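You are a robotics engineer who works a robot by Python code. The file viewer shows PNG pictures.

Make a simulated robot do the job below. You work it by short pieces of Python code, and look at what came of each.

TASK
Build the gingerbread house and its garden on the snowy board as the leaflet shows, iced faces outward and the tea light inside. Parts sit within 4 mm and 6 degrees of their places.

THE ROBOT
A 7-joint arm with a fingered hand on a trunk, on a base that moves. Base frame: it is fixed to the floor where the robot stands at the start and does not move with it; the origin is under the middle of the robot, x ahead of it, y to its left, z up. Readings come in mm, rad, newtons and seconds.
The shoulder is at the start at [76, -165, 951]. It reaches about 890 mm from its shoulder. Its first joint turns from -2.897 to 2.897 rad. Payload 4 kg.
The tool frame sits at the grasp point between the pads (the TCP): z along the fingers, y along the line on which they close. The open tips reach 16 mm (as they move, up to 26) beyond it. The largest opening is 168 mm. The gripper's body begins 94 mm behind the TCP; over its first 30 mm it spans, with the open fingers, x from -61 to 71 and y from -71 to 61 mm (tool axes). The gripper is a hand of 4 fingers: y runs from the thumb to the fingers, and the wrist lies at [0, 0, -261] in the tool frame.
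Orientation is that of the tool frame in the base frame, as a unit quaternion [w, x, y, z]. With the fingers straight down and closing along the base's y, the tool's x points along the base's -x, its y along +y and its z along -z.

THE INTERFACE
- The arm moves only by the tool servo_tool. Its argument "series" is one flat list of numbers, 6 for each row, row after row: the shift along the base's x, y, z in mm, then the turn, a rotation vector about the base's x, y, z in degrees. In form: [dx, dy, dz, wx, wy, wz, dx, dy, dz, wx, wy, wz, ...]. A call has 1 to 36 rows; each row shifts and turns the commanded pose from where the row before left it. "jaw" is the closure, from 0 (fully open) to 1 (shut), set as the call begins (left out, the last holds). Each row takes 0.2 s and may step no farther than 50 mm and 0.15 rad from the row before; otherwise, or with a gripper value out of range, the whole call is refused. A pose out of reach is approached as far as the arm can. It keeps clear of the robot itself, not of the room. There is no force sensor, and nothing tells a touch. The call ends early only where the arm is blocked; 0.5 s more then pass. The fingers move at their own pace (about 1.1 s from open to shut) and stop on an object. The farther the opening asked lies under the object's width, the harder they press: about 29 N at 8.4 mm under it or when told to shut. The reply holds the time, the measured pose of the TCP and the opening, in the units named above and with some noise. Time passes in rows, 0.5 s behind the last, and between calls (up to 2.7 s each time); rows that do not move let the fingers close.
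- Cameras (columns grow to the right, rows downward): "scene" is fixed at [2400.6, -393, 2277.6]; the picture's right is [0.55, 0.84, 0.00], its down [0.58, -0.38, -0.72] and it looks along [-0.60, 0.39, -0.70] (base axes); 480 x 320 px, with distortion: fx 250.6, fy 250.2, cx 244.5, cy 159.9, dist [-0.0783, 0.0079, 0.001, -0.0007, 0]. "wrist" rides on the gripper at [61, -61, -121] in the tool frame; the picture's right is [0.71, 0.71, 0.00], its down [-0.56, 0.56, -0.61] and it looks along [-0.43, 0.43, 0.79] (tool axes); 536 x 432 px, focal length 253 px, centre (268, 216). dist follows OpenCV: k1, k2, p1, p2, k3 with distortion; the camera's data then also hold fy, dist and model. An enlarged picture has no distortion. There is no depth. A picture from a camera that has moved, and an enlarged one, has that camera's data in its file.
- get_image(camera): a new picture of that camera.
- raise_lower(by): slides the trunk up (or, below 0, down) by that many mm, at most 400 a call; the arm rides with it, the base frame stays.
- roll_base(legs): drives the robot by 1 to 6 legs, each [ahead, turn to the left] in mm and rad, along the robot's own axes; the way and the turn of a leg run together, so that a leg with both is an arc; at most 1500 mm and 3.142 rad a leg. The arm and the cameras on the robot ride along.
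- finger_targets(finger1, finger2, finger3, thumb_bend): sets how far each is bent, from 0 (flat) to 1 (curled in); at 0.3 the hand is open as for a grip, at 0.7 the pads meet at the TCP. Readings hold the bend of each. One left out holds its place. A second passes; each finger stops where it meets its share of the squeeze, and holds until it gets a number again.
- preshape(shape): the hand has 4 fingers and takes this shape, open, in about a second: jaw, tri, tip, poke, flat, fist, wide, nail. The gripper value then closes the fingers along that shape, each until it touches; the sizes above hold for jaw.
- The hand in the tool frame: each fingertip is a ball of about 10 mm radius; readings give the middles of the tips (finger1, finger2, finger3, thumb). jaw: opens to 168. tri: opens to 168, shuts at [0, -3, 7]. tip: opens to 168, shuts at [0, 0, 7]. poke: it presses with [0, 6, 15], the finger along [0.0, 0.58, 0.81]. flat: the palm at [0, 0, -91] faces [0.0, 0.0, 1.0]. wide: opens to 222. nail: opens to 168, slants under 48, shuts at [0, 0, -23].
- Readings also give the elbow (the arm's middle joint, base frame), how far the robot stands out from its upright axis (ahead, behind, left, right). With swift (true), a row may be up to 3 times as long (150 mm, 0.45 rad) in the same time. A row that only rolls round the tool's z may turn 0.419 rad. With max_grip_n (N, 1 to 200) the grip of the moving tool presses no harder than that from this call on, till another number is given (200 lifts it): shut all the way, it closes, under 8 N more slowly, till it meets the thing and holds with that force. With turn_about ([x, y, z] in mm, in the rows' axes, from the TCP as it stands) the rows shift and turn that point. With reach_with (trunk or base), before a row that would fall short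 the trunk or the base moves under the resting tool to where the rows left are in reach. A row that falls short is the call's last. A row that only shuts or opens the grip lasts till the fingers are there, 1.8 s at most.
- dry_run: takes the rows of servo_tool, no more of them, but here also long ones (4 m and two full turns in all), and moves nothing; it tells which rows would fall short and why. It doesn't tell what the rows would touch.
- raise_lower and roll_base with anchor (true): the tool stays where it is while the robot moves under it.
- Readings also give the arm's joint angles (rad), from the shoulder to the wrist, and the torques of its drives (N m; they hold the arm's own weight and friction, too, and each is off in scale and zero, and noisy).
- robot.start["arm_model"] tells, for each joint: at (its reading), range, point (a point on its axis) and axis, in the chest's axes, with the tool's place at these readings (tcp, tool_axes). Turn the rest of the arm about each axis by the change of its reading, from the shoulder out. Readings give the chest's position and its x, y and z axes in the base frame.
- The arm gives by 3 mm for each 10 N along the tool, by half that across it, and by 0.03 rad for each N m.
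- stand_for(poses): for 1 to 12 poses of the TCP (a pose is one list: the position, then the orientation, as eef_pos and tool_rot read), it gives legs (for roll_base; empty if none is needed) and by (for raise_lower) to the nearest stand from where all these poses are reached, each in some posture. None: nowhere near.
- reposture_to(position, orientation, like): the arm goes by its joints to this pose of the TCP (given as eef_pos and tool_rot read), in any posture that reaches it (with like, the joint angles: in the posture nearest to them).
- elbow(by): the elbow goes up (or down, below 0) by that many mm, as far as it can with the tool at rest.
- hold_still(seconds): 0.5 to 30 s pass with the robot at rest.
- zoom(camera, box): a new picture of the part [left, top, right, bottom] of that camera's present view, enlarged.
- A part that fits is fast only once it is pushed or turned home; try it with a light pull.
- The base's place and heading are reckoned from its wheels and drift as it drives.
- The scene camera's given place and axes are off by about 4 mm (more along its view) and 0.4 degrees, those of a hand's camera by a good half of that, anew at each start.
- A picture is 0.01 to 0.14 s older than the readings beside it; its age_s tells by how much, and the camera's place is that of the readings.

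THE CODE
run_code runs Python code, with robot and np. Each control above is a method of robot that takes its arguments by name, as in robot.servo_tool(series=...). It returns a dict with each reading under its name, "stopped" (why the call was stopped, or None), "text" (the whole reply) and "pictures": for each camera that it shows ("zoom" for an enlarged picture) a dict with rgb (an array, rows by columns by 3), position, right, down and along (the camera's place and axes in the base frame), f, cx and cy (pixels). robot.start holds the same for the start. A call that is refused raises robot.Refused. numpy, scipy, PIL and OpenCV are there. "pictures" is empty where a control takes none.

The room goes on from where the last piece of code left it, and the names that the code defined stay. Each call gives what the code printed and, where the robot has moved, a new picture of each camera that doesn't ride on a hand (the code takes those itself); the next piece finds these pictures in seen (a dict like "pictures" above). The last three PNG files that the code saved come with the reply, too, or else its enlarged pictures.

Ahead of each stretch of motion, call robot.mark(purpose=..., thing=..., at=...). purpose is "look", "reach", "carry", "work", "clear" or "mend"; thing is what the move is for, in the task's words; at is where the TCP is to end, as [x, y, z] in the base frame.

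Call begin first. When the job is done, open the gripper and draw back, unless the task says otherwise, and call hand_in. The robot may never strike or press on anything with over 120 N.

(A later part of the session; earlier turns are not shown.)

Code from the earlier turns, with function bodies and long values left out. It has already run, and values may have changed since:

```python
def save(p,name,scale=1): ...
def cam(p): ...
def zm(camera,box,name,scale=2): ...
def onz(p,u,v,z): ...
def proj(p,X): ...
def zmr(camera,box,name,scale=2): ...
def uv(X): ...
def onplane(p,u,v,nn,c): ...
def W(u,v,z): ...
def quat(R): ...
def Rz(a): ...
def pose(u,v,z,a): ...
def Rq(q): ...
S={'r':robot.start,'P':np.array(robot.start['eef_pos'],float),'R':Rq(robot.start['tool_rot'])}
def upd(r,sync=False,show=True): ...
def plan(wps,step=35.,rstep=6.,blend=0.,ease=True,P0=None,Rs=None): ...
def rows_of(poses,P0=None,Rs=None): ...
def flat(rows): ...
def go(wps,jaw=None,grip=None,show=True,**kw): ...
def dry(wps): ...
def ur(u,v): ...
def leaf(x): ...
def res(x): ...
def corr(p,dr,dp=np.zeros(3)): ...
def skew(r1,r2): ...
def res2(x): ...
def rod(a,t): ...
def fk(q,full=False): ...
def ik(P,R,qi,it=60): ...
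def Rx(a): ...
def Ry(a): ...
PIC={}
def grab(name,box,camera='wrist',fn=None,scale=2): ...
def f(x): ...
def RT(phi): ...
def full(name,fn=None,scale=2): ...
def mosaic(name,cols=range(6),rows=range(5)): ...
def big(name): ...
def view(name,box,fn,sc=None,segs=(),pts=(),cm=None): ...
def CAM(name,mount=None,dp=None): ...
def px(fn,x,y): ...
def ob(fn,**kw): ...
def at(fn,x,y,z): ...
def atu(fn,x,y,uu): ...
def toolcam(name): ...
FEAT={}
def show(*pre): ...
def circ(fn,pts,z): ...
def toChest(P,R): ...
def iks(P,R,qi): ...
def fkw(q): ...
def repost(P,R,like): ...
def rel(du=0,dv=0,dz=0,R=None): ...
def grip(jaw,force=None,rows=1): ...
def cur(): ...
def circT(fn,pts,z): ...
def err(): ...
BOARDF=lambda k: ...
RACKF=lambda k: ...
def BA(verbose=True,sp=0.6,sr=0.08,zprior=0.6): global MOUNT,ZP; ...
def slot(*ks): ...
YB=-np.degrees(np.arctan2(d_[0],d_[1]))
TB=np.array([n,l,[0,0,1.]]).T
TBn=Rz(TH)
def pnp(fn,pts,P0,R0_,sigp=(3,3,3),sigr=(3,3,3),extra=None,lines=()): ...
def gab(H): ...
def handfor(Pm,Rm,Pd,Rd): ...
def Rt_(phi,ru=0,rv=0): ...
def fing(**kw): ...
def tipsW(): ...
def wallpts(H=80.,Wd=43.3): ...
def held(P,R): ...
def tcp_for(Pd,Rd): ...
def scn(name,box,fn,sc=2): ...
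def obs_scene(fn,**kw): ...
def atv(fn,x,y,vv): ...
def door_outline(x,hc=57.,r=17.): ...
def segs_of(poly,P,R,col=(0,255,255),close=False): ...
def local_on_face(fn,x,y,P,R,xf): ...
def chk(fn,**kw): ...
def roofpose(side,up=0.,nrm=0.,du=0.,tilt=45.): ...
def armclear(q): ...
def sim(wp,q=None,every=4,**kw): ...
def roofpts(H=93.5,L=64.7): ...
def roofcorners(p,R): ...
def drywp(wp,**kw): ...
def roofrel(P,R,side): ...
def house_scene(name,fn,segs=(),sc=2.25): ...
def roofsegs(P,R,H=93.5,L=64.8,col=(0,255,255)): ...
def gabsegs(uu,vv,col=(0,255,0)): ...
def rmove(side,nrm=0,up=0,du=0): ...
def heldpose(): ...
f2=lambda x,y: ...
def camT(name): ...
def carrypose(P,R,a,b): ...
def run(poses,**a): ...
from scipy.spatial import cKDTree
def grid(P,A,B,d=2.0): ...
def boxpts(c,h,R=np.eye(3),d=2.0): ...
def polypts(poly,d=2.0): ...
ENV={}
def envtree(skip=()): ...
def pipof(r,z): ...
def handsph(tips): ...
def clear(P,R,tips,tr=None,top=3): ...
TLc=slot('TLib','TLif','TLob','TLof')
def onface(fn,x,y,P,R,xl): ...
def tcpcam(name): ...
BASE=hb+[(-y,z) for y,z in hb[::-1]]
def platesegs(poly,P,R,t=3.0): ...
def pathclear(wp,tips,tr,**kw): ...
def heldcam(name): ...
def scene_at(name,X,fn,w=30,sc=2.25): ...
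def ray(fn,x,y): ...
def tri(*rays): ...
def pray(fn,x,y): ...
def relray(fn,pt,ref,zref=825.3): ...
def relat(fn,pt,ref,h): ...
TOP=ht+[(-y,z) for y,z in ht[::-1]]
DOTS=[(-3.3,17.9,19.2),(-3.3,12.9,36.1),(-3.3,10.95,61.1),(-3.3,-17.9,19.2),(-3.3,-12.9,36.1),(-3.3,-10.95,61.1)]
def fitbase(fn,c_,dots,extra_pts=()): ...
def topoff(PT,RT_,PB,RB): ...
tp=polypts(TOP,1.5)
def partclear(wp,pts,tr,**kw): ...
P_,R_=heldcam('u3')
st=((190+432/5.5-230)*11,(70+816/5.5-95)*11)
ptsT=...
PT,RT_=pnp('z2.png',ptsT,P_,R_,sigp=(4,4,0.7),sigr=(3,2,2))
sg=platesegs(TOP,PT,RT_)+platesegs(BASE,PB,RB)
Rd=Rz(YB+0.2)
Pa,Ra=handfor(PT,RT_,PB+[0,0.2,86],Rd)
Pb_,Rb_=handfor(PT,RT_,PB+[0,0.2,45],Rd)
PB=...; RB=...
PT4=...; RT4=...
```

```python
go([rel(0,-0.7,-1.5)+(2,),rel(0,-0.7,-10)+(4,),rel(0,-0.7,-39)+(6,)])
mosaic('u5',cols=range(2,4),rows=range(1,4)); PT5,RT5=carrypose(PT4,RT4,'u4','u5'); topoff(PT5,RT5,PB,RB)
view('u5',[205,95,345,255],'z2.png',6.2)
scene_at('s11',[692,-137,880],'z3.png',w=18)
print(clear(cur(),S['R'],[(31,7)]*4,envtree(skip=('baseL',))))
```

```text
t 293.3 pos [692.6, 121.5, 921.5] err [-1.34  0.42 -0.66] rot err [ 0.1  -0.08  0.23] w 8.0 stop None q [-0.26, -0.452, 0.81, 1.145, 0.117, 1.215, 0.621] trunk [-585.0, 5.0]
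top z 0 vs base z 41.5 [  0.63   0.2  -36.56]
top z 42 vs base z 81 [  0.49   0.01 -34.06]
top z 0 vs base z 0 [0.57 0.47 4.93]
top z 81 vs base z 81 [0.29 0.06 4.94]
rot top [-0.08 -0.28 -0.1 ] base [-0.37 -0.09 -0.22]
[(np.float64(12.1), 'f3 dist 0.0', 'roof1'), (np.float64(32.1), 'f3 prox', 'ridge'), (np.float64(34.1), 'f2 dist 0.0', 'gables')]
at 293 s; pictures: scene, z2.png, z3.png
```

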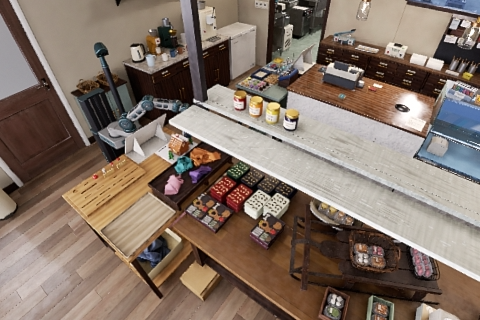

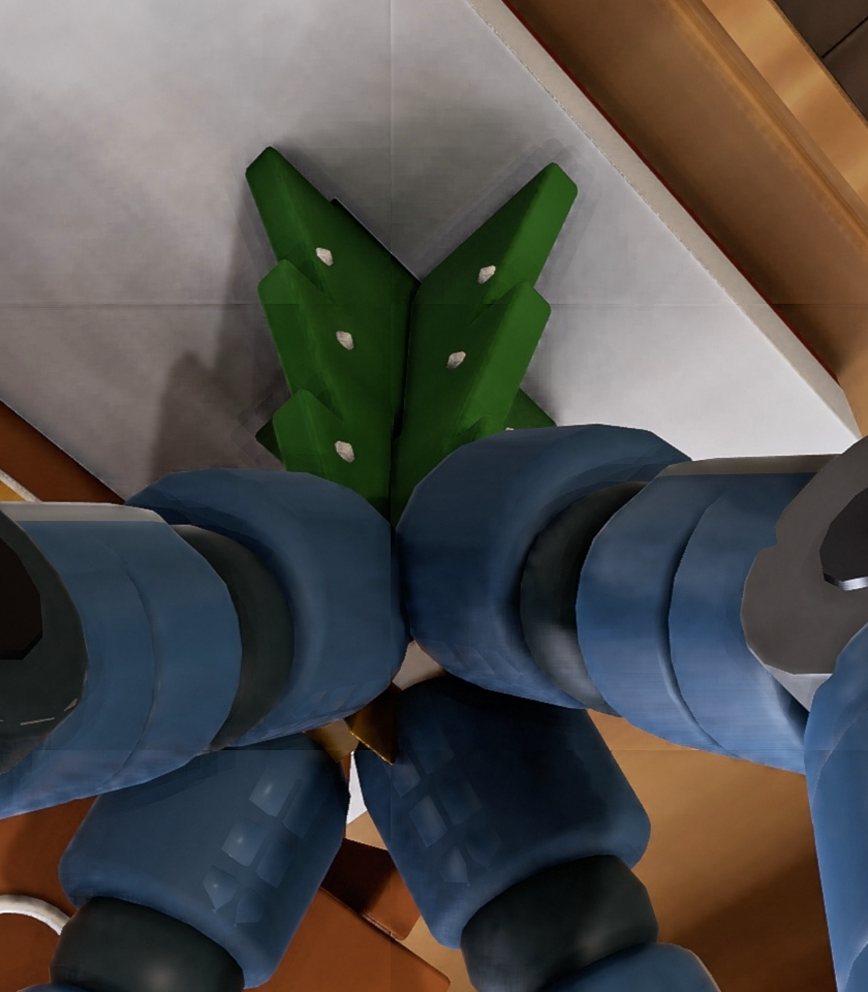

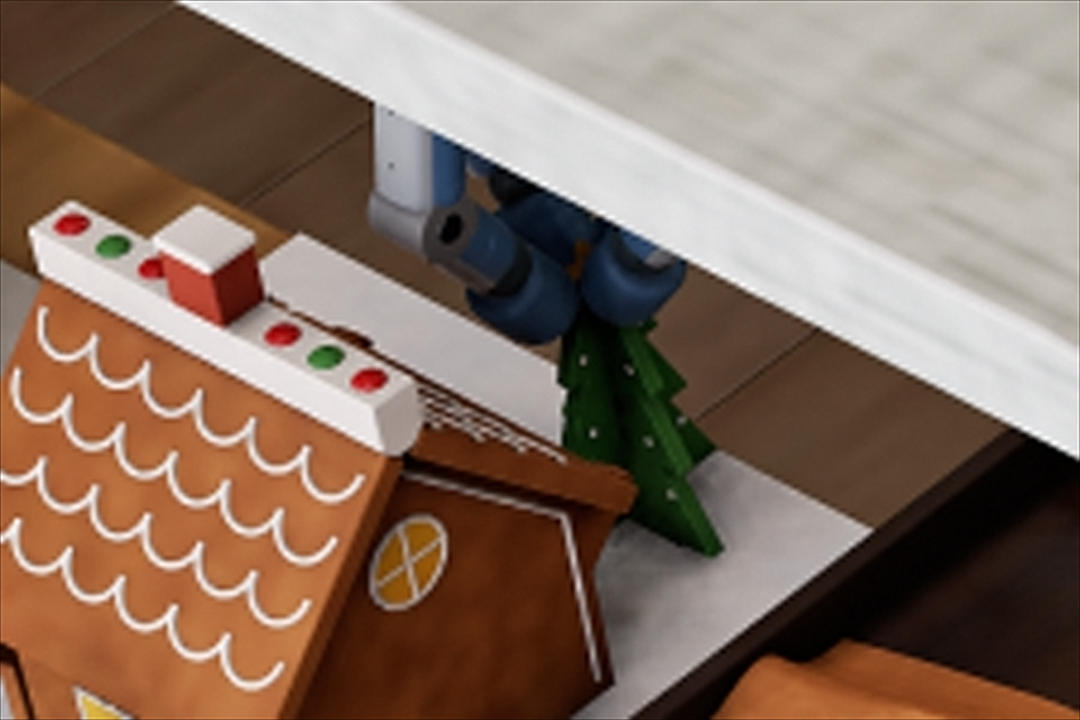

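```python
robot.mark(purpose='clear',thing='second tree top',at=(S['P']+[0,0,40]).round().tolist())
grip(1-42/168)
mosaic('u6',cols=range(2,4),rows=range(1,4))
view('u6',[205,95,345,255],'z2.png',6.2)
ENV['topL']=np.vstack([np.c_[np.full(len(tp),TLc[0]+x_),TLc[1]+tp[:,0],825.3+tp[:,1]] for x_ in (-3,3)]); tr=envtree()
scene_at('s11',[350,-770,835],'z3.png',w=30)
print(list(PIC.keys()))
for k in ('loL','loR','stemH'): print(k,uv(FEAT[k]))
for k in ('loL','loR'):
    c_=uv(FEAT[k]); res=[]
    for phi in range(-180,91,15):
        for ru in (-20,-10,0,10,20):
            for rv in (0,-4,-8,-12):
                R=Rt_(phi,ru,rv); P=np.array([c_[0],c_[1],849])-(TBn.T@R)[:,2]*7
                a=clear(P,R,[(24,7)]*4,tr,2); res.append((a[0][0],phi,ru,rv,a))
    res.sort(key=lambda x:-x[0]); print(k); [print('  ',x) for x in res[:8]]
    print('  upright',[x for x in res if x[2]==0][:4])
```

```text
t 294.5 pos [692.7, 121.5, 921.8] err [-1.24  0.42 -0.36] rot err [ 0.1  -0.08  0.23] w 43.5 stop None q [-0.26, -0.452, 0.81, 1.145, 0.117, 1.215, 0.621] trunk [-585.0, 5.0]
   tips [[30.7, -0.3, 7.3], [0.0, 31.1, 5.6], [-30.6, -0.1, 6.5], [-0.1, -29.6, 6.0]] [0.6, 0.6, 0.6, 0.6]
['s2b', 'a1', 'a2', 'a3', 'b0', 't', 'b1', 'b2', 'b3', 'c0', 'c1', 'c2', 'c3', 'd0', 'd1', 'd2', 'e0', 'e1', 'e2', 'e3', 'e4', 'f0', 'f1', 'f2', 'f3', 'f4', 'g0', 'g1', 'h0', 'h1', 'h2', 'h3', 'i0', 'j0', 'j1', 'j2', 'j3', 'j4', 'j5', 's1', 's2', 's0', 'k0', 'k1', 'k2', 'k3', 'k4', 's3', 'l0', 'l1', 'l2', 'l3', 'm0', 'n0', 's4', 's5', 'n1', 'n2', 'n3', 's6', 'o0', 'o1', 'o2', 'o3', 's9', 'o4', 'o5', 'o6', 's10', 'r0', 'r1', 'r2', 'r3', 'r4', 'r5', 'r6', 's11', 'b4', 'b5', 'b6', 'b7', 'c4', 'c5', 'c6', 'c7', 't1', 't2', 't3', 't4', 't5', 't6', 'u1', 'u2', 'u3', 'u4', 'u5', 'u6']
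loL [ 578.75 -210.4   824.83]
loR [ 578.07 -294.37  824.77]
stemH [ 592.62 -144.51  824.79]
loL
   (np.float64(1.5), -135, -10, -12, [(np.float64(1.5), 'f2 prox', 'roof1'), (np.float64(2.4), 'f2 dist 1.0', 'gables')])
   (np.float64(1.5), -45, -10, -12, [(np.float64(1.5), 'f3 prox', 'roof1'), (np.float64(2.4), 'f3 dist 1.0', 'gables')])
   (np.float64(1.5), 45, -10, -12, [(np.float64(1.5), 'f4 prox', 'roof1'), (np.float64(2.4), 'f4 dist 1.0', 'gables')])
   (np.float64(0.8), -135, 0, -12, [(np.float64(0.8), 'f1 dist 0.8', 'roof1'), (np.float64(1.0), 'f2 dist 1.0', 'gables')])
   (np.float64(0.8), -45, 0, -12, [(np.float64(0.8), 'f2 dist 0.8', 'roof1'), (np.float64(1.0), 'f3 dist 1.0', 'gables')])
   (np.float64(0.8), 45, 0, -12, [(np.float64(0.8), 'f3 dist 0.8', 'roof1'), (np.float64(1.0), 'f4 dist 1.0', 'gables')])
   (np.float64(-0.7), -135, 10, -12, [(np.float64(-0.7), 'f2 dist 1.0', 'gables'), (np.float64(0.9), 'f2 dist 0.5', 'door')])
   (np.float64(-0.7), -45, 10, -12, [(np.float64(-0.7), 'f3 dist 1.0', 'gables'), (np.float64(0.9), 'f3 dist 0.5', 'door')])
  upright [(np.float64(0.8), -135, 0, -12, [(np.float64(0.8), 'f1 dist 0.8', 'roof1'), (np.float64(1.0), 'f2 dist 1.0', 'gables')]), (np.float64(0.8), -45, 0, -12, [(np.float64(0.8), 'f2 dist 0.8', 'roof1'), (np.float64(1.0), 'f3 dist 1.0', 'gables')]), (np.float64(0.8), 45, 0, -12, [(np.float64(0.8), 'f3 dist 0.8', 'roof1'), (np.float64(1.0), 'f4 dist 1.0', 'gables')]), (np.float64(-3.3), -135, 0, -8, [(np.float64(-3.3), 'f2 dist 1.0', 'gables'), (np.float64(-2.7), 'f1 dist 0.8', 'roof1')])]
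loR
   (np.float64(1.6), -135, 10, -12, [(np.float64(1.6), 'f1 prox', 'roof-1'), (np.float64(3.0), 'f2 dist 0.8', 'roof-1')])
   (np.float64(1.6), -45, 10, -12, [(np.float64(1.6), 'f2 prox', 'roof-1'), (np.float64(3.0), 'f3 dist 0.8', 'roof-1')])
   (np.float64(1.6), 45, 10, -12, [(np.float64(1.6), 'f3 prox', 'roof-1'), (np.float64(3.0), 'f4 dist 0.8', 'roof-1')])
   (np.float64(0.4), -135, 0, -12, [(np.float64(0.4), 'f2 dist 0.8', 'roof-1'), (np.float64(1.7), 'f1 dist 1.0', 'gables')])
   (np.float64(0.4), -45, 0, -12, [(np.float64(0.4), 'f3 dist 0.8', 'roof-1'), (np.float64(1.7), 'f2 dist 1.0', 'gables')])
   (np.float64(0.4), 45, 0, -12, [(np.float64(0.4), 'f4 dist 0.8', 'roof-1'), (np.float64(1.7), 'f3 dist 1.0', 'gables')])
   (np.float64(0.0), -135, -10, -12, [(np.float64(0.0), 'f1 dist 1.0', 'gables'), (np.float64(0.9), 'f2 dist 0.8', 'roof-1')])
   (np.float64(0.0), -45, -10, -12, [(np.float64(0.0), 'f2 dist 1.0', 'gables'), (np.float64(0.9), 'f3 dist 0.8', 'roof-1')])
  upright [(np.float64(0.4), -135, 0, -12, [(np.float64(0.4), 'f2 dist 0.8', 'roof-1'), (np.float64(1.7), 'f1 dist 1.0', 'gables')]), (np.float64(0.4), -45, 0, -12, [(np.float64(0.4), 'f3 dist 0.8', 'roof-1'), (np.float64(1.7), 'f2 dist 1.0', 'gables')]), (np.float64(0.4), 45, 0, -12, [(np.float64(0.4), 'f4 dist 0.8', 'roof-1'), (np.float64(1.7), 'f3 dist 1.0', 'gables')]), (np.float64(-3.0), -135, 0, -8, [(np.float64(-3.0), 'f2 dist 0.8', 'roof-1'), (np.float64(-2.6), 'f1 dist 1.0', 'gables')])]
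at 295 s; pictures: scene, z2.png, z3.png
```

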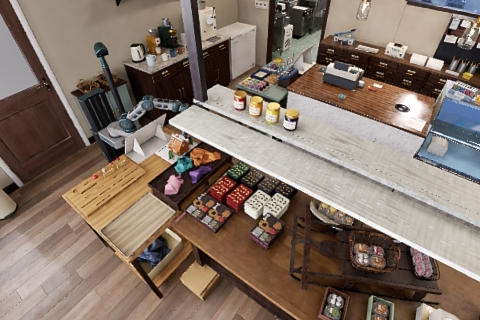

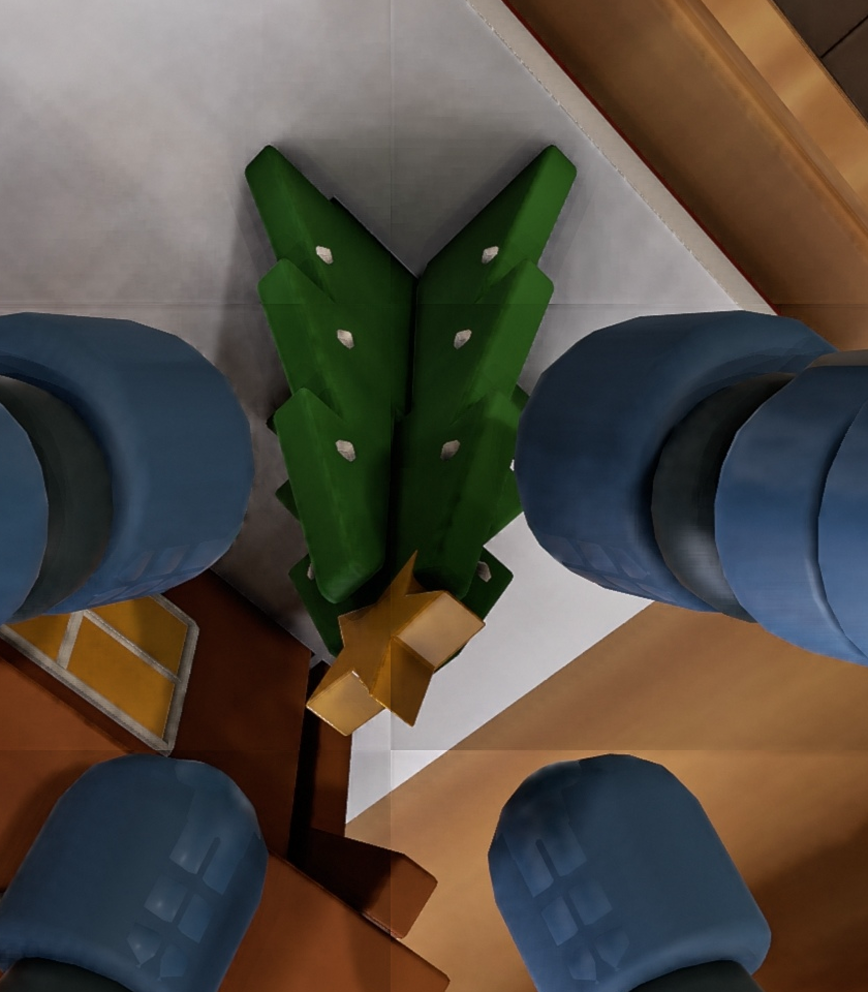

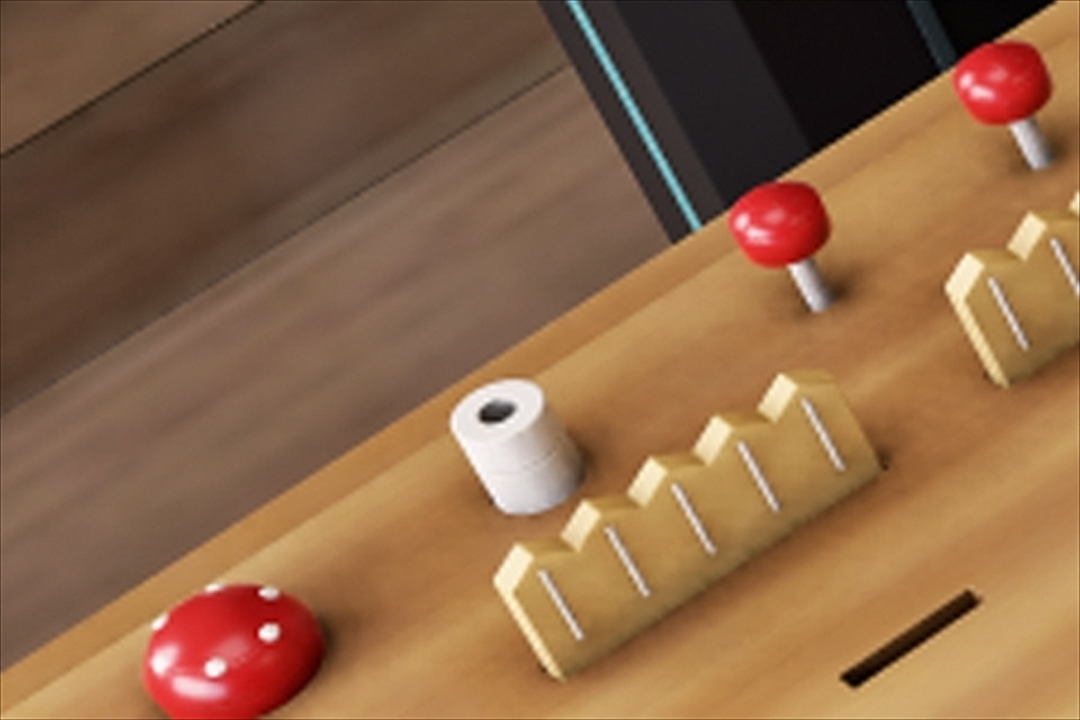

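```python
def handsph(tips):
    out=[];lab=[]
    for k,(t,dv) in enumerate(zip(tips,[(1,0),(0,1),(-1,0),(0,-1)])):
        t=np.array(t,float); p=pipof(*t); c0=np.array([40.,-119.])
        for s_ in np.linspace(0,1,13): q_=t+(p-t)*s_; out.append([q_[0]*dv[0],q_[0]*dv[1],q_[1],(10 if s_==0 else 11.5) if s_<0.9 else 14]); lab.append('f%d dist %.1f'%(k+1,s_))
        for s_ in np.linspace(0.1,1,10): q_=p+(c0-p)*s_; out.append([q_[0]*dv[0],q_[0]*dv[1],q_[1],13.5]); lab.append('f%d prox'%(k+1))
    for z_ in (-140,-160,-180,-200,-220,-240,-261): out.append([0,0,z_,46]); lab.append('body')
    for s_ in (0.6,0.8,1.0): out.append([63*s_,-63*s_,-126,18]); lab.append('cam')
    return np.array(out),lab
def ballpose(c_,z_,R): return np.array([c_[0],c_[1],z_])-(TBn.T@R)[:,2]*6.5
trh=envtree(skip=('leaflet','board')); trl=(cKDTree(ENV['leaflet']),np.array(['leaflet']*len(ENV['leaflet'])))
for k,sg_ in (('loL',-1),('loR',1)):
    c_=uv(FEAT[k])
    for rv in (-10,-13,-16):
        for ru in (0,5*sg_,10*sg_):
            for phi in (-45-6*sg_,-45,-45+6*sg_):
                R=Rt_(phi,ru,rv); P=ballpose(c_,850,R)
                q,e=iks(TB@P,R,[0.1,-0.5,0.1,2.3,0,0.9,0])
                print(k,rv,ru,phi,[(float(a),b,c) for a,b,c in clear(P,R,[(20,7)]*4,trh,2)],clear(P,R,[(24,7)]*4,trh,1)[0][0],'leaf',clear(P,R,[(24,7)]*4,trl,1)[0][:2],round(armclear(q)),round(e,1)) if (phi==-45 or ru==0) else None
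R=Rt_(-225,0,14); 
for c_ in ((347.3,-720.2),(348.8,-655.4)):
    P=ballpose(c_,848,R); print(iks(TB@P,R,[1.0,-0.2,0,2.3,0,0.9,1.0]),clear(P,R,[(30,7)]*4,trl,1))
```

```text
loL -10 0 -39 [(-1.3, 'f3 dist 1.0', 'gables'), (1.0, 'f3 prox', 'roof1')] -3.4 leaf (np.float64(20.3), 'cam') 77 0.0
loL -10 0 -45 [(0.9, 'f2 dist 0.8', 'roof1'), (2.7, 'f3 dist 1.0', 'gables')] -0.5 leaf (np.float64(24.5), 'cam') 77 0.0
loL -10 0 -51 [(-2.8, 'f2 dist 0.9', 'roof1'), (7.0, 'f3 dist 1.0', 'gables')] -4.6 leaf (np.float64(30.8), 'cam') 77 0.0
loL -10 -5 -45 [(1.0, 'f2 dist 0.8', 'roof1'), (3.2, 'f3 dist 1.0', 'gables')] 0.1 leaf (np.float64(31.7), 'body') 77 0.0
loL -10 -10 -45 [(1.5, 'f3 prox', 'roof1'), (2.3, 'f2 dist 0.9', 'roof1')] 0.3 leaf (np.float64(31.5), 'body') 77 0.0
loL -13 0 -39 [(1.9, 'f3 dist 1.0', 'gables'), (4.3, 'f3 dist 0.4', 'door')] -0.1 leaf (np.float64(13.5), 'cam') 65 0.0
loL -13 0 -45 [(3.5, 'f2 dist 0.8', 'roof1'), (5.8, 'f3 dist 1.0', 'gables')] 2.2 leaf (np.float64(18.6), 'cam') 65 0.0
loL -13 0 -51 [(-0.2, 'f2 dist 0.9', 'roof1'), (9.1, 'f3 dist 0.4', 'door')] -1.9 leaf (np.float64(19.2), 'body') 65 0.0
loL -13 -5 -45 [(3.1, 'f2 dist 0.8', 'roof1'), (6.6, 'f3 dist 1.0', 'gables')] 2.1 leaf (np.float64(19.1), 'body') 65 0.0
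loL -13 -10 -45 [(3.9, 'f2 dist 0.8', 'roof1'), (5.0, 'f3 prox', 'roof1')] 3.4 leaf (np.float64(18.9), 'body') 65 0.0
loL -16 0 -39 [(5.3, 'f3 dist 1.0', 'gables'), (6.0, 'f3 dist 0.4', 'door')] 3.3 leaf (np.float64(6.4), 'body') 52 0.0
loL -16 0 -45 [(6.1, 'f2 dist 0.8', 'roof1'), (8.0, 'f3 dist 0.4', 'door')] 4.5 leaf (np.float64(6.4), 'body') 52 0.0
loL -16 0 -51 [(2.5, 'f2 dist 0.8', 'roof1'), (10.6, 'f3 dist 0.4', 'door')] 0.9 leaf (np.float64(6.4), 'body') 52 0.0
loL -16 -5 -45 [(5.4, 'f2 dist 0.8', 'roof1'), (9.1, 'f3 dist 0.4', 'door')] 4.3 leaf (np.float64(6.3), 'body') 52 0.0
loL -16 -10 -45 [(5.6, 'f2 dist 0.8', 'roof1'), (8.4, 'f3 prox', 'roof1')] 5.0 leaf (np.float64(6.2), 'body') 52 0.0
loR -10 0 -51 [(-0.6, 'f2 dist 1.0', 'gables'), (1.1, 'f2 prox', 'roof-1')] -2.7 leaf (np.float64(30.9), 'body') 76 0.0
loR -10 0 -45 [(0.2, 'f3 dist 0.8', 'roof-1'), (3.3, 'f2 dist 1.0', 'gables')] -0.8 leaf (np.float64(30.9), 'body') 76 0.0
loR -10 0 -39 [(-3.4, 'f3 dist 0.8', 'roof-1'), (7.7, 'f2 dist 1.0', 'gables')] -5.1 leaf (np.float64(30.9), 'body') 76 0.0
loR -10 5 -45 [(0.7, 'f3 dist 0.8', 'roof-1'), (3.2, 'f2 prox', 'roof-1')] 0.2 leaf (np.float64(31.0), 'body') 76 0.0
loR -10 10 -45 [(1.3, 'f2 prox', 'roof-1'), (2.6, 'f3 dist 0.8', 'roof-1')] 0.1 leaf (np.float64(30.9), 'body') 76 0.0
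loR -13 0 -51 [(2.6, 'f2 dist 1.0', 'gables'), (4.5, 'f2 prox', 'roof-1')] 0.6 leaf (np.float64(18.6), 'body') 64 0.0
loR -13 0 -45 [(2.8, 'f3 dist 0.8', 'roof-1'), (6.5, 'f2 dist 1.0', 'gables')] 1.5 leaf (np.float64(18.6), 'body') 64 0.0
loR -13 0 -39 [(-0.8, 'f3 dist 0.8', 'roof-1'), (9.7, 'f2 dist 0.4', 'door')] -2.3 leaf (np.float64(18.6), 'body') 64 0.0
loR -13 5 -45 [(2.7, 'f3 dist 0.8', 'roof-1'), (7.0, 'f2 prox', 'roof-1')] 2.1 leaf (np.float64(18.4), 'body') 64 0.0
loR -13 10 -45 [(3.9, 'f3 dist 0.8', 'roof-1'), (5.0, 'f2 prox', 'roof-1')] 3.7 leaf (np.float64(18.2), 'body') 64 0.0
loR -16 0 -51 [(5.9, 'f2 dist 1.0', 'gables'), (6.7, 'f2 dist 0.4', 'door')] 4.0 leaf (np.float64(5.7), 'body') 51 0.0
loR -16 0 -45 [(5.5, 'f3 dist 0.8', 'roof-1'), (8.7, 'f2 dist 0.4', 'door')] 3.7 leaf (np.float64(5.7), 'body') 51 0.0
loR -16 0 -39 [(1.9, 'f3 dist 0.8', 'roof-1'), (11.2, 'f2 dist 0.4', 'door')] 0.3 leaf (np.float64(5.7), 'body') 51 0.0
loR -16 5 -45 [(5.0, 'f3 dist 0.8', 'roof-1'), (9.8, 'f2 dist 0.4', 'door')] 3.8 leaf (np.float64(5.6), 'body') 52 0.0
loR -16 10 -45 [(5.5, 'f3 dist 0.8', 'roof-1'), (8.1, 'f2 prox', 'roof-1')] 5.0 leaf (np.float64(5.5), 'body') 52 0.0
(array([ 1.32, -1.02,  0.16,  2.57,  0.09,  0.65,  2.02]), np.float64(6.62252993014353e-05)) [(np.float64(99.8), 'f4 dist 1.0', 'leaflet')]
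(array([ 1.39, -1.36,  0.16,  2.57,  0.01,  0.66,  2.33]), np.float64(6.855370220799912e-05)) [(np.float64(41.9), 'f4 prox', 'leaflet')]
at 295 s; pictures: none, as the robot has not moved
```

```python
Rl=Rt_(-228,0,14); ax_=(TBn.T@Rl)[:,2]
L1=np.array([347.3,-720.2,848.]); Pg=ballpose(L1,848,Rl); Phv=Pg-ax_*38; print(Pg,Phv)
wp=[(S['P']+[0,0,30],S['R'],14),(S['P']+W(0,-5,105),Rt_(-96)),(W(688,-260,1042),Rt_(-118)),(W(660,-480,1030),Rt_(-158,0,3)),(W(560,-700,985),Rt_(-200,0,9)),(TB@(Phv+[45,-4,45]),Rt_(-224,0,14)),(TB@Phv,Rl,22)]
sim(wp,every=5,blend=0.7,rstep=7.5); pathclear(wp,[(31,7)]*4,tr,blend=0.7,rstep=7.5); r=drywp(wp,blend=0.7,rstep=7.5)
L=[(clear(uv(p_),R_,[(31,7)]*4,tr,1)[0],uv(p_).round()) for p_,R_ in plan(wp,blend=0.7,rstep=7.5)]; print([x[0][0] for x in L])
```

```text
[ 348.87 -720.2   854.31] [ 358.07 -720.2   891.18]
0 [ 690.58 -138.36  925.79] [-0.26 -0.45  0.8   1.15  0.12  1.22  0.62] 0.0 leaflet 127
5 [ 690.02 -166.3  1027.16] [-0.24 -0.4   0.61  1.12  0.01  1.42  0.81] 0.0 leaflet 137
10 [ 678.06 -336.22 1037.84] [-0.02 -0.36  0.27  1.58 -0.01  1.3   1.13] 0.0 leaflet 143
15 [ 647.62 -505.86 1024.52] [ 0.19 -0.21  0.12  1.83  0.01  1.25  1.3 ] 0.0 leaflet 147
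20 [ 577.05 -661.85  992.76] [ 0.4  -0.07  0.08  2.    0.13  1.19  1.36] 0.0 leaflet 157
25 [ 435.54 -718.88  946.18] [ 0.51  0.09 -0.1   2.41  0.24  1.    1.47] 0.0 leaflet 151
30 [ 357.95 -719.96  891.18] [0.23 0.78 0.01 2.57 0.27 0.69 1.26] 0.0 leaflet 148
end [ 357.95 -719.96  891.18] [0.23 0.78 0.01 2.57 0.27 0.69 1.26] 0.0 148
min clearance ((np.float64(10.4), 'f1 dist 0.0', 'topL'), array([ 691., -138.,  926.]))
31 rows
every row is in reach
[np.float64(10.4), np.float64(14.3), np.float64(27.2), np.float64(37.6), np.float64(47.7), np.float64(40.3), np.float64(23.8), np.float64(24.3), np.float64(27.6), np.float64(30.0), np.float64(52.5), np.float64(83.4), np.float64(98.0), np.float64(108.2), np.float64(124.7), np.float64(113.5), np.float64(98.5), np.float64(84.3), np.float64(75.9), np.float64(76.8), np.float64(86.6), np.float64(96.8), np.float64(99.8), np.float64(96.3), np.float64(95.6), np.float64(98.8), np.float64(102.7), np.float64(102.1), np.float64(100.4), np.float64(99.4), np.float64(99.0)]
at 295 s; pictures: scene
```

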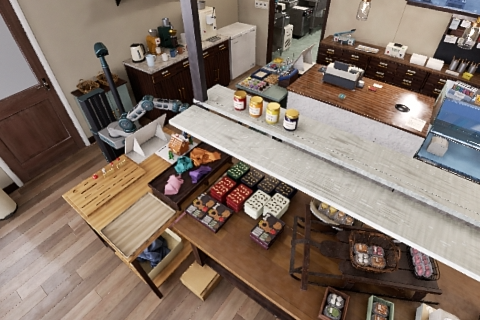

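```python
r=drywp(wp+[(TB@Pg,Rl,12)],blend=0.7,rstep=7.5)
robot.mark(purpose='reach',thing='first lollipop',at=(TB@Pg).round().tolist())
go(wp,blend=0.7,rstep=7.5)
print(cur(),uv(np.array(S['r']['elbow'])))
mosaic('p0'); view('p0',[0,0,536,360],'z1.png',2.0)
view('p0',[225,105,315,215],'z2.png',9)
scene_at('s11',[400,-720,1020],'z3.png',w=72)
```

```text
35 rows
every row is in reach
t 301.3 pos [593.2, -539.9, 892.1] err [-1.23  1.71  0.92] rot err [0.01 0.33 0.19] w 43.7 stop None q [0.216, 0.784, 0.007, 2.562, 0.269, 0.693, 1.255] trunk [-585.0, 5.0]
[ 357.42 -717.93  892.1 ] [ 336.52 -553.85 1364.2 ]
at 301 s; pictures: scene, z1.png, z2.png, z3.png
```

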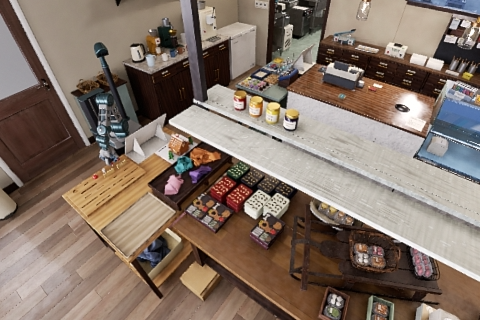

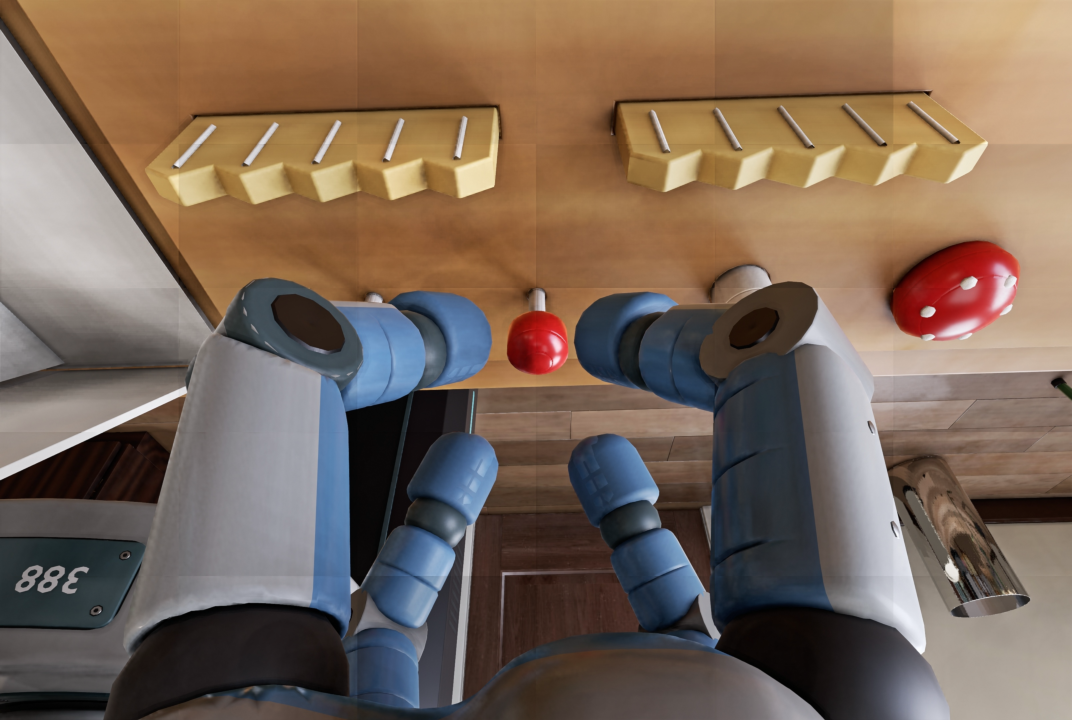

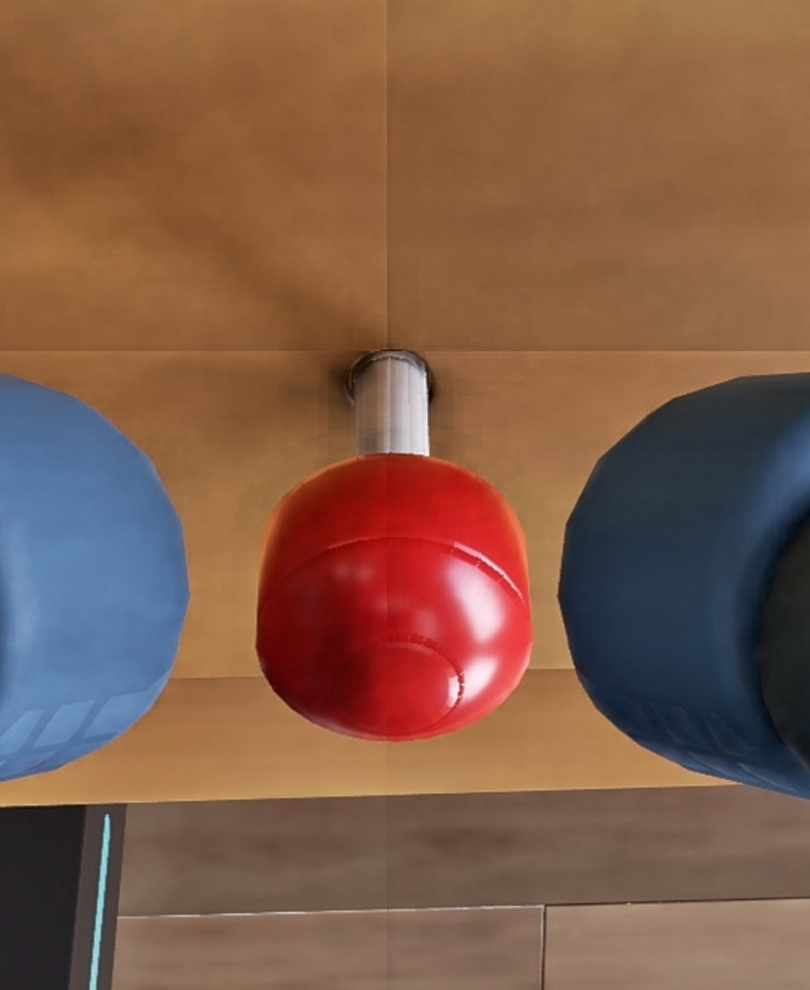

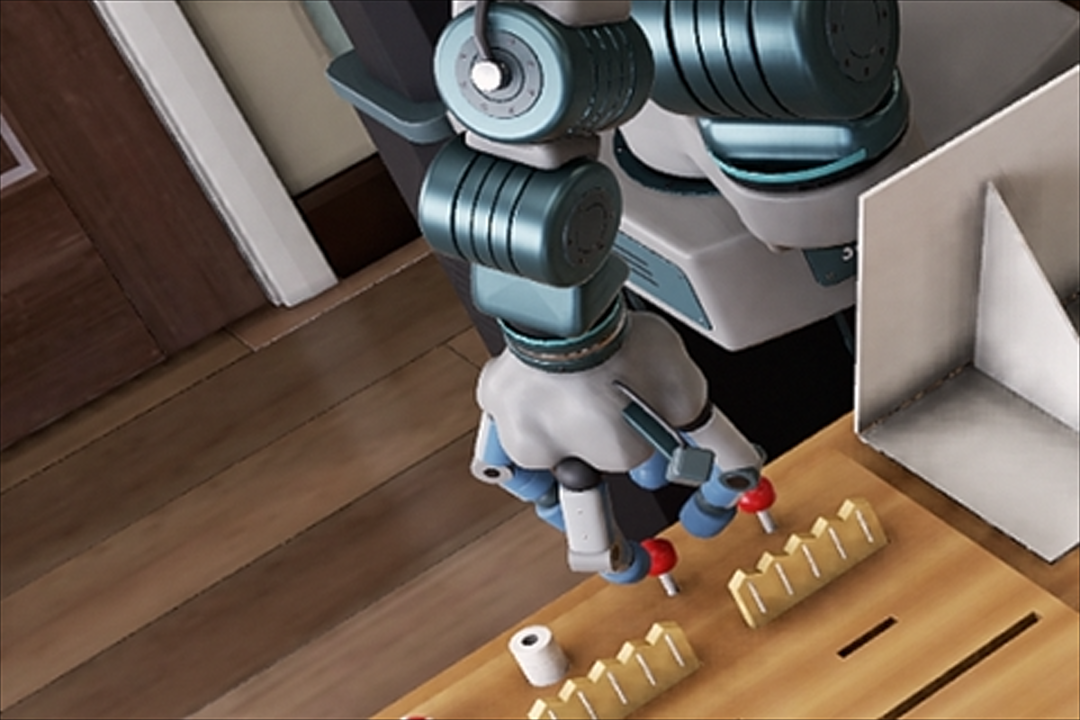

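```python
hc,hd=circ('z2.png',[(346,388),(352,367),(370,353),(392,349),(415,354),(430,368),(436,388),(351,404),(433,402)],820.4); print('hole',hc,hd)
print('seam front',atu('z2.png',390,537,hc[0]+10.2),'top centre',atu('z2.png',400,690,hc[0]),'top front',atu('z2.png',400,641,hc[0]+4.5),'stick edges',atu('z2.png',355,430,hc[0]),atu('z2.png',429,430,hc[0]),'widest',atu('z2.png',256,640,hc[0]),atu('z2.png',534,640,hc[0]))
print(tcpcam('p0'),cur(),uv(S['P']))
sg=[]
for z_,r_0 in ((820.4,3.5),(838,5),(843,9.5),(848,10.2),(853,9.5),(858,4.5)):
    sg+=segs_of([(r_0*np.cos(a),r_0*np.sin(a),z_) for a in np.linspace(0,2*np.pi,25)],np.array([hc[0],hc[1],0]),np.eye(3))
view('p0',[245,135,295,195],'z1.png',16,segs=sg)
scene_at('s11',[348,-700,840],'z3.png',w=12); view('s11',[0,0,480,320],'z3.png',2.25,segs=[])
view('p0',[60,35,520,175],'z4.png',2.35)
```

```text
hole [ 349.22 -718.74] 8.050092942505675
seam front [ 359.42 -718.77  852.43] top centre [ 349.22 -719.09  858.61] top front [ 353.72 -719.26  857.88] stick edges [ 349.22 -715.54  826.23] [ 349.22 -721.99  826.62] widest [ 349.22 -707.6   852.34] [ 349.22 -729.82  853.5 ]
[ 357.79 -717.01  890.94] [ 357.42 -717.93  892.1 ] [ 357.95 -719.96  891.18]
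at 301 s; pictures: z1.png, z3.png, z4.png
```

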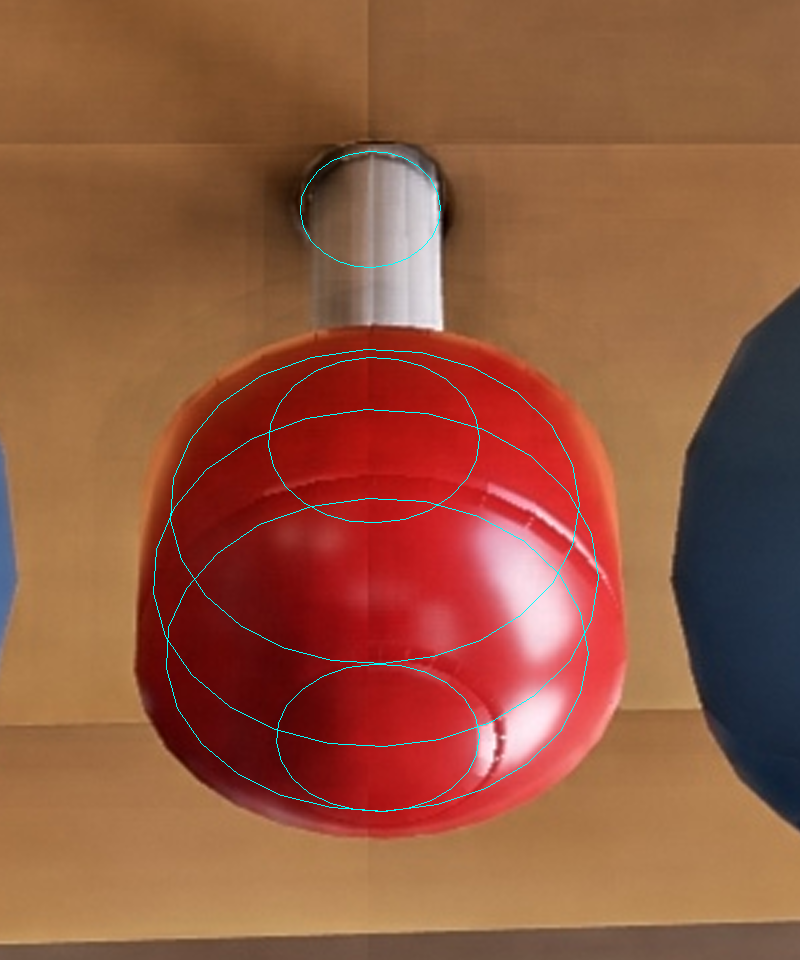

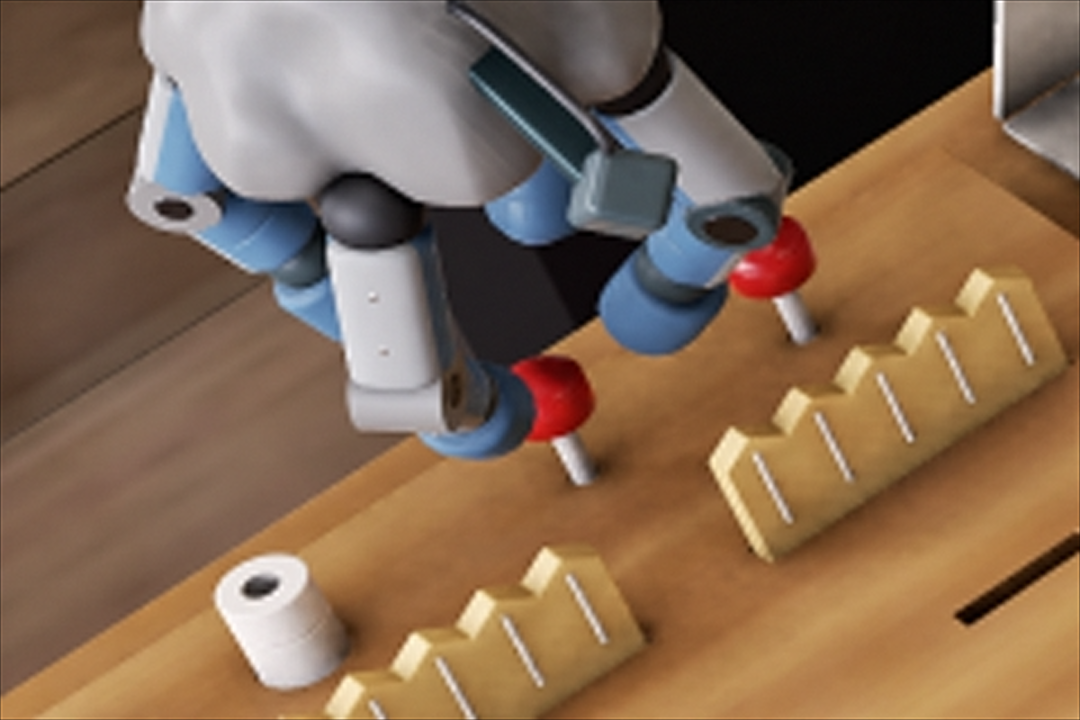

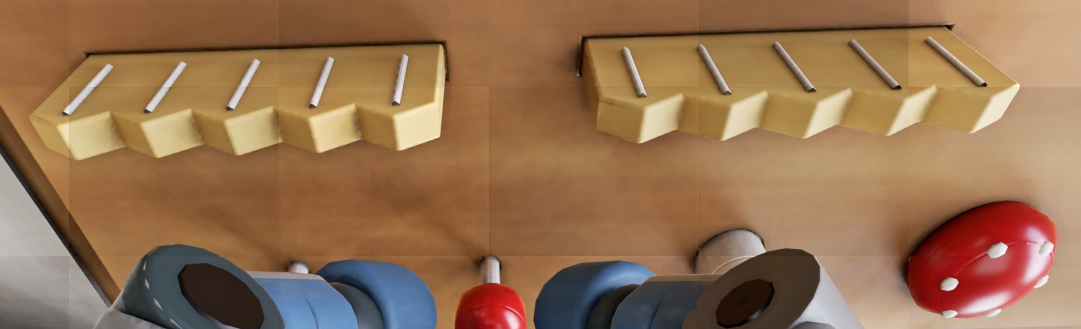

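```python
go([rel(-7.0,-0.6,-36.5)],step=12)
mosaic('p1',cols=range(2,4),rows=range(1,4)); view('p1',[235,150,305,240],'z1.png',11)
print(tcpcam('p1'),cur(),uv(S['P']))
```

```text
t 302.7 pos [587.8, -543.9, 854.7] err [-0.32  0.8   0.02] rot err [0.02 0.34 0.3 ] w 43.7 stop None q [0.113, 0.969, 0.19, 2.527, 0.253, 0.532, 1.215] trunk [-585.0, 5.0]
[ 350.02 -719.23  853.75] [ 350.94 -719.7   854.7 ] [ 350.95 -720.56  854.68]
at 303 s; pictures: scene, z1.png
```

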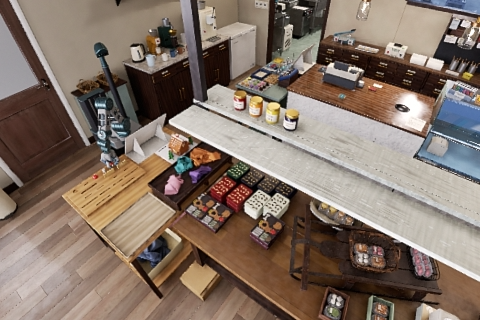

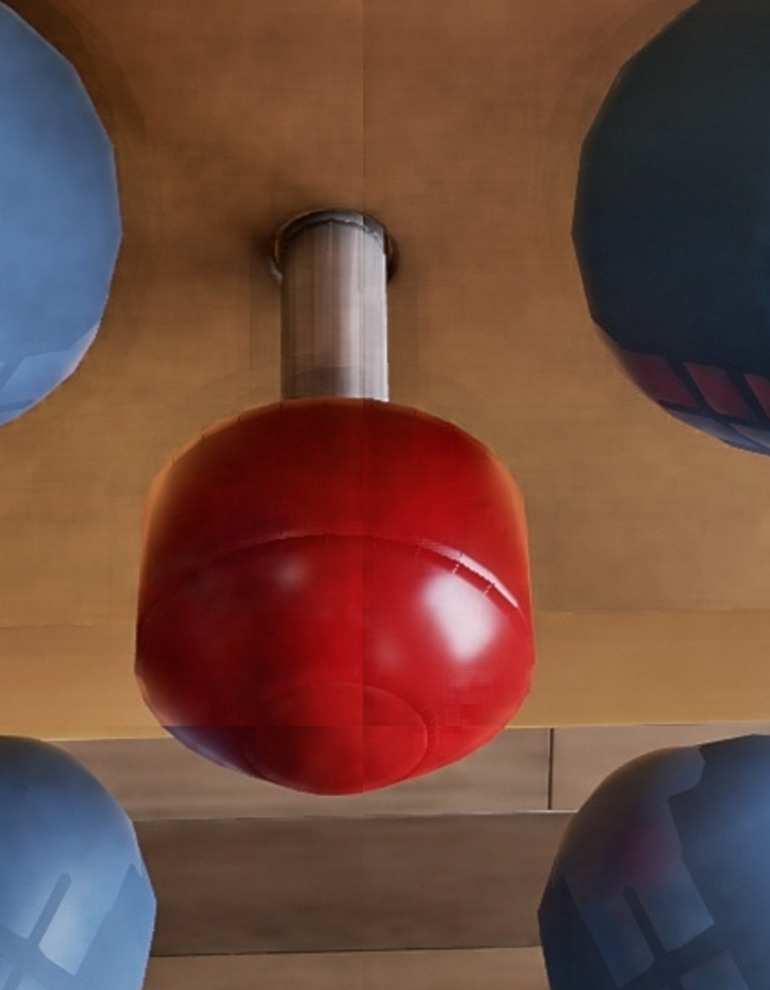

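```python
hc,hd=circ('z1.png',[(268,262),(276,235),(300,216),(335,208),(365,213),(388,232),(397,258),(390,280),(277,282)],820.4); print('hole',hc,hd)
bc=tcpcam('p1')+(TBn.T@PIC['p1']['Rt'])[:,2]*6.5; d_=np.array([hc[0],hc[1],848.])-bc; print(d_, 'seam',atu('z1.png',335,534,hc[0]+11))
if np.abs(d_[:2]).max()>1.2: go([rel(d_[0],d_[1],0)],ease=False)
grip(1.0,10,rows=1)
mosaic('p2',cols=range(2,4),rows=range(1,4)); view('p2',[235,150,305,240],'z2.png',11)
print(tcpcam('p2'),cur())
```

```text
hole [ 348.75 -718.32] 8.074066577230255
[0.34 0.9  0.55] seam [ 359.75 -718.95  853.49]
t 304.3 pos [587.8, -543.7, 855.0] err [-0.32  1.    0.32] rot err [0.02 0.34 0.3 ] w 20.1 stop None q [0.113, 0.967, 0.188, 2.527, 0.253, 0.534, 1.215] trunk [-585.0, 5.0]
   tips [[19.3, -0.1, 5.5], [0.6, 18.9, 5.6], [-19.0, 0.6, 6.9], [-0.1, -19.7, 5.6]] [0.66, 0.66, 0.66, 0.65]
[ 350.22 -718.98  854.05] [ 351.01 -719.51  855.  ]
at 304 s; pictures: scene, z2.png
```

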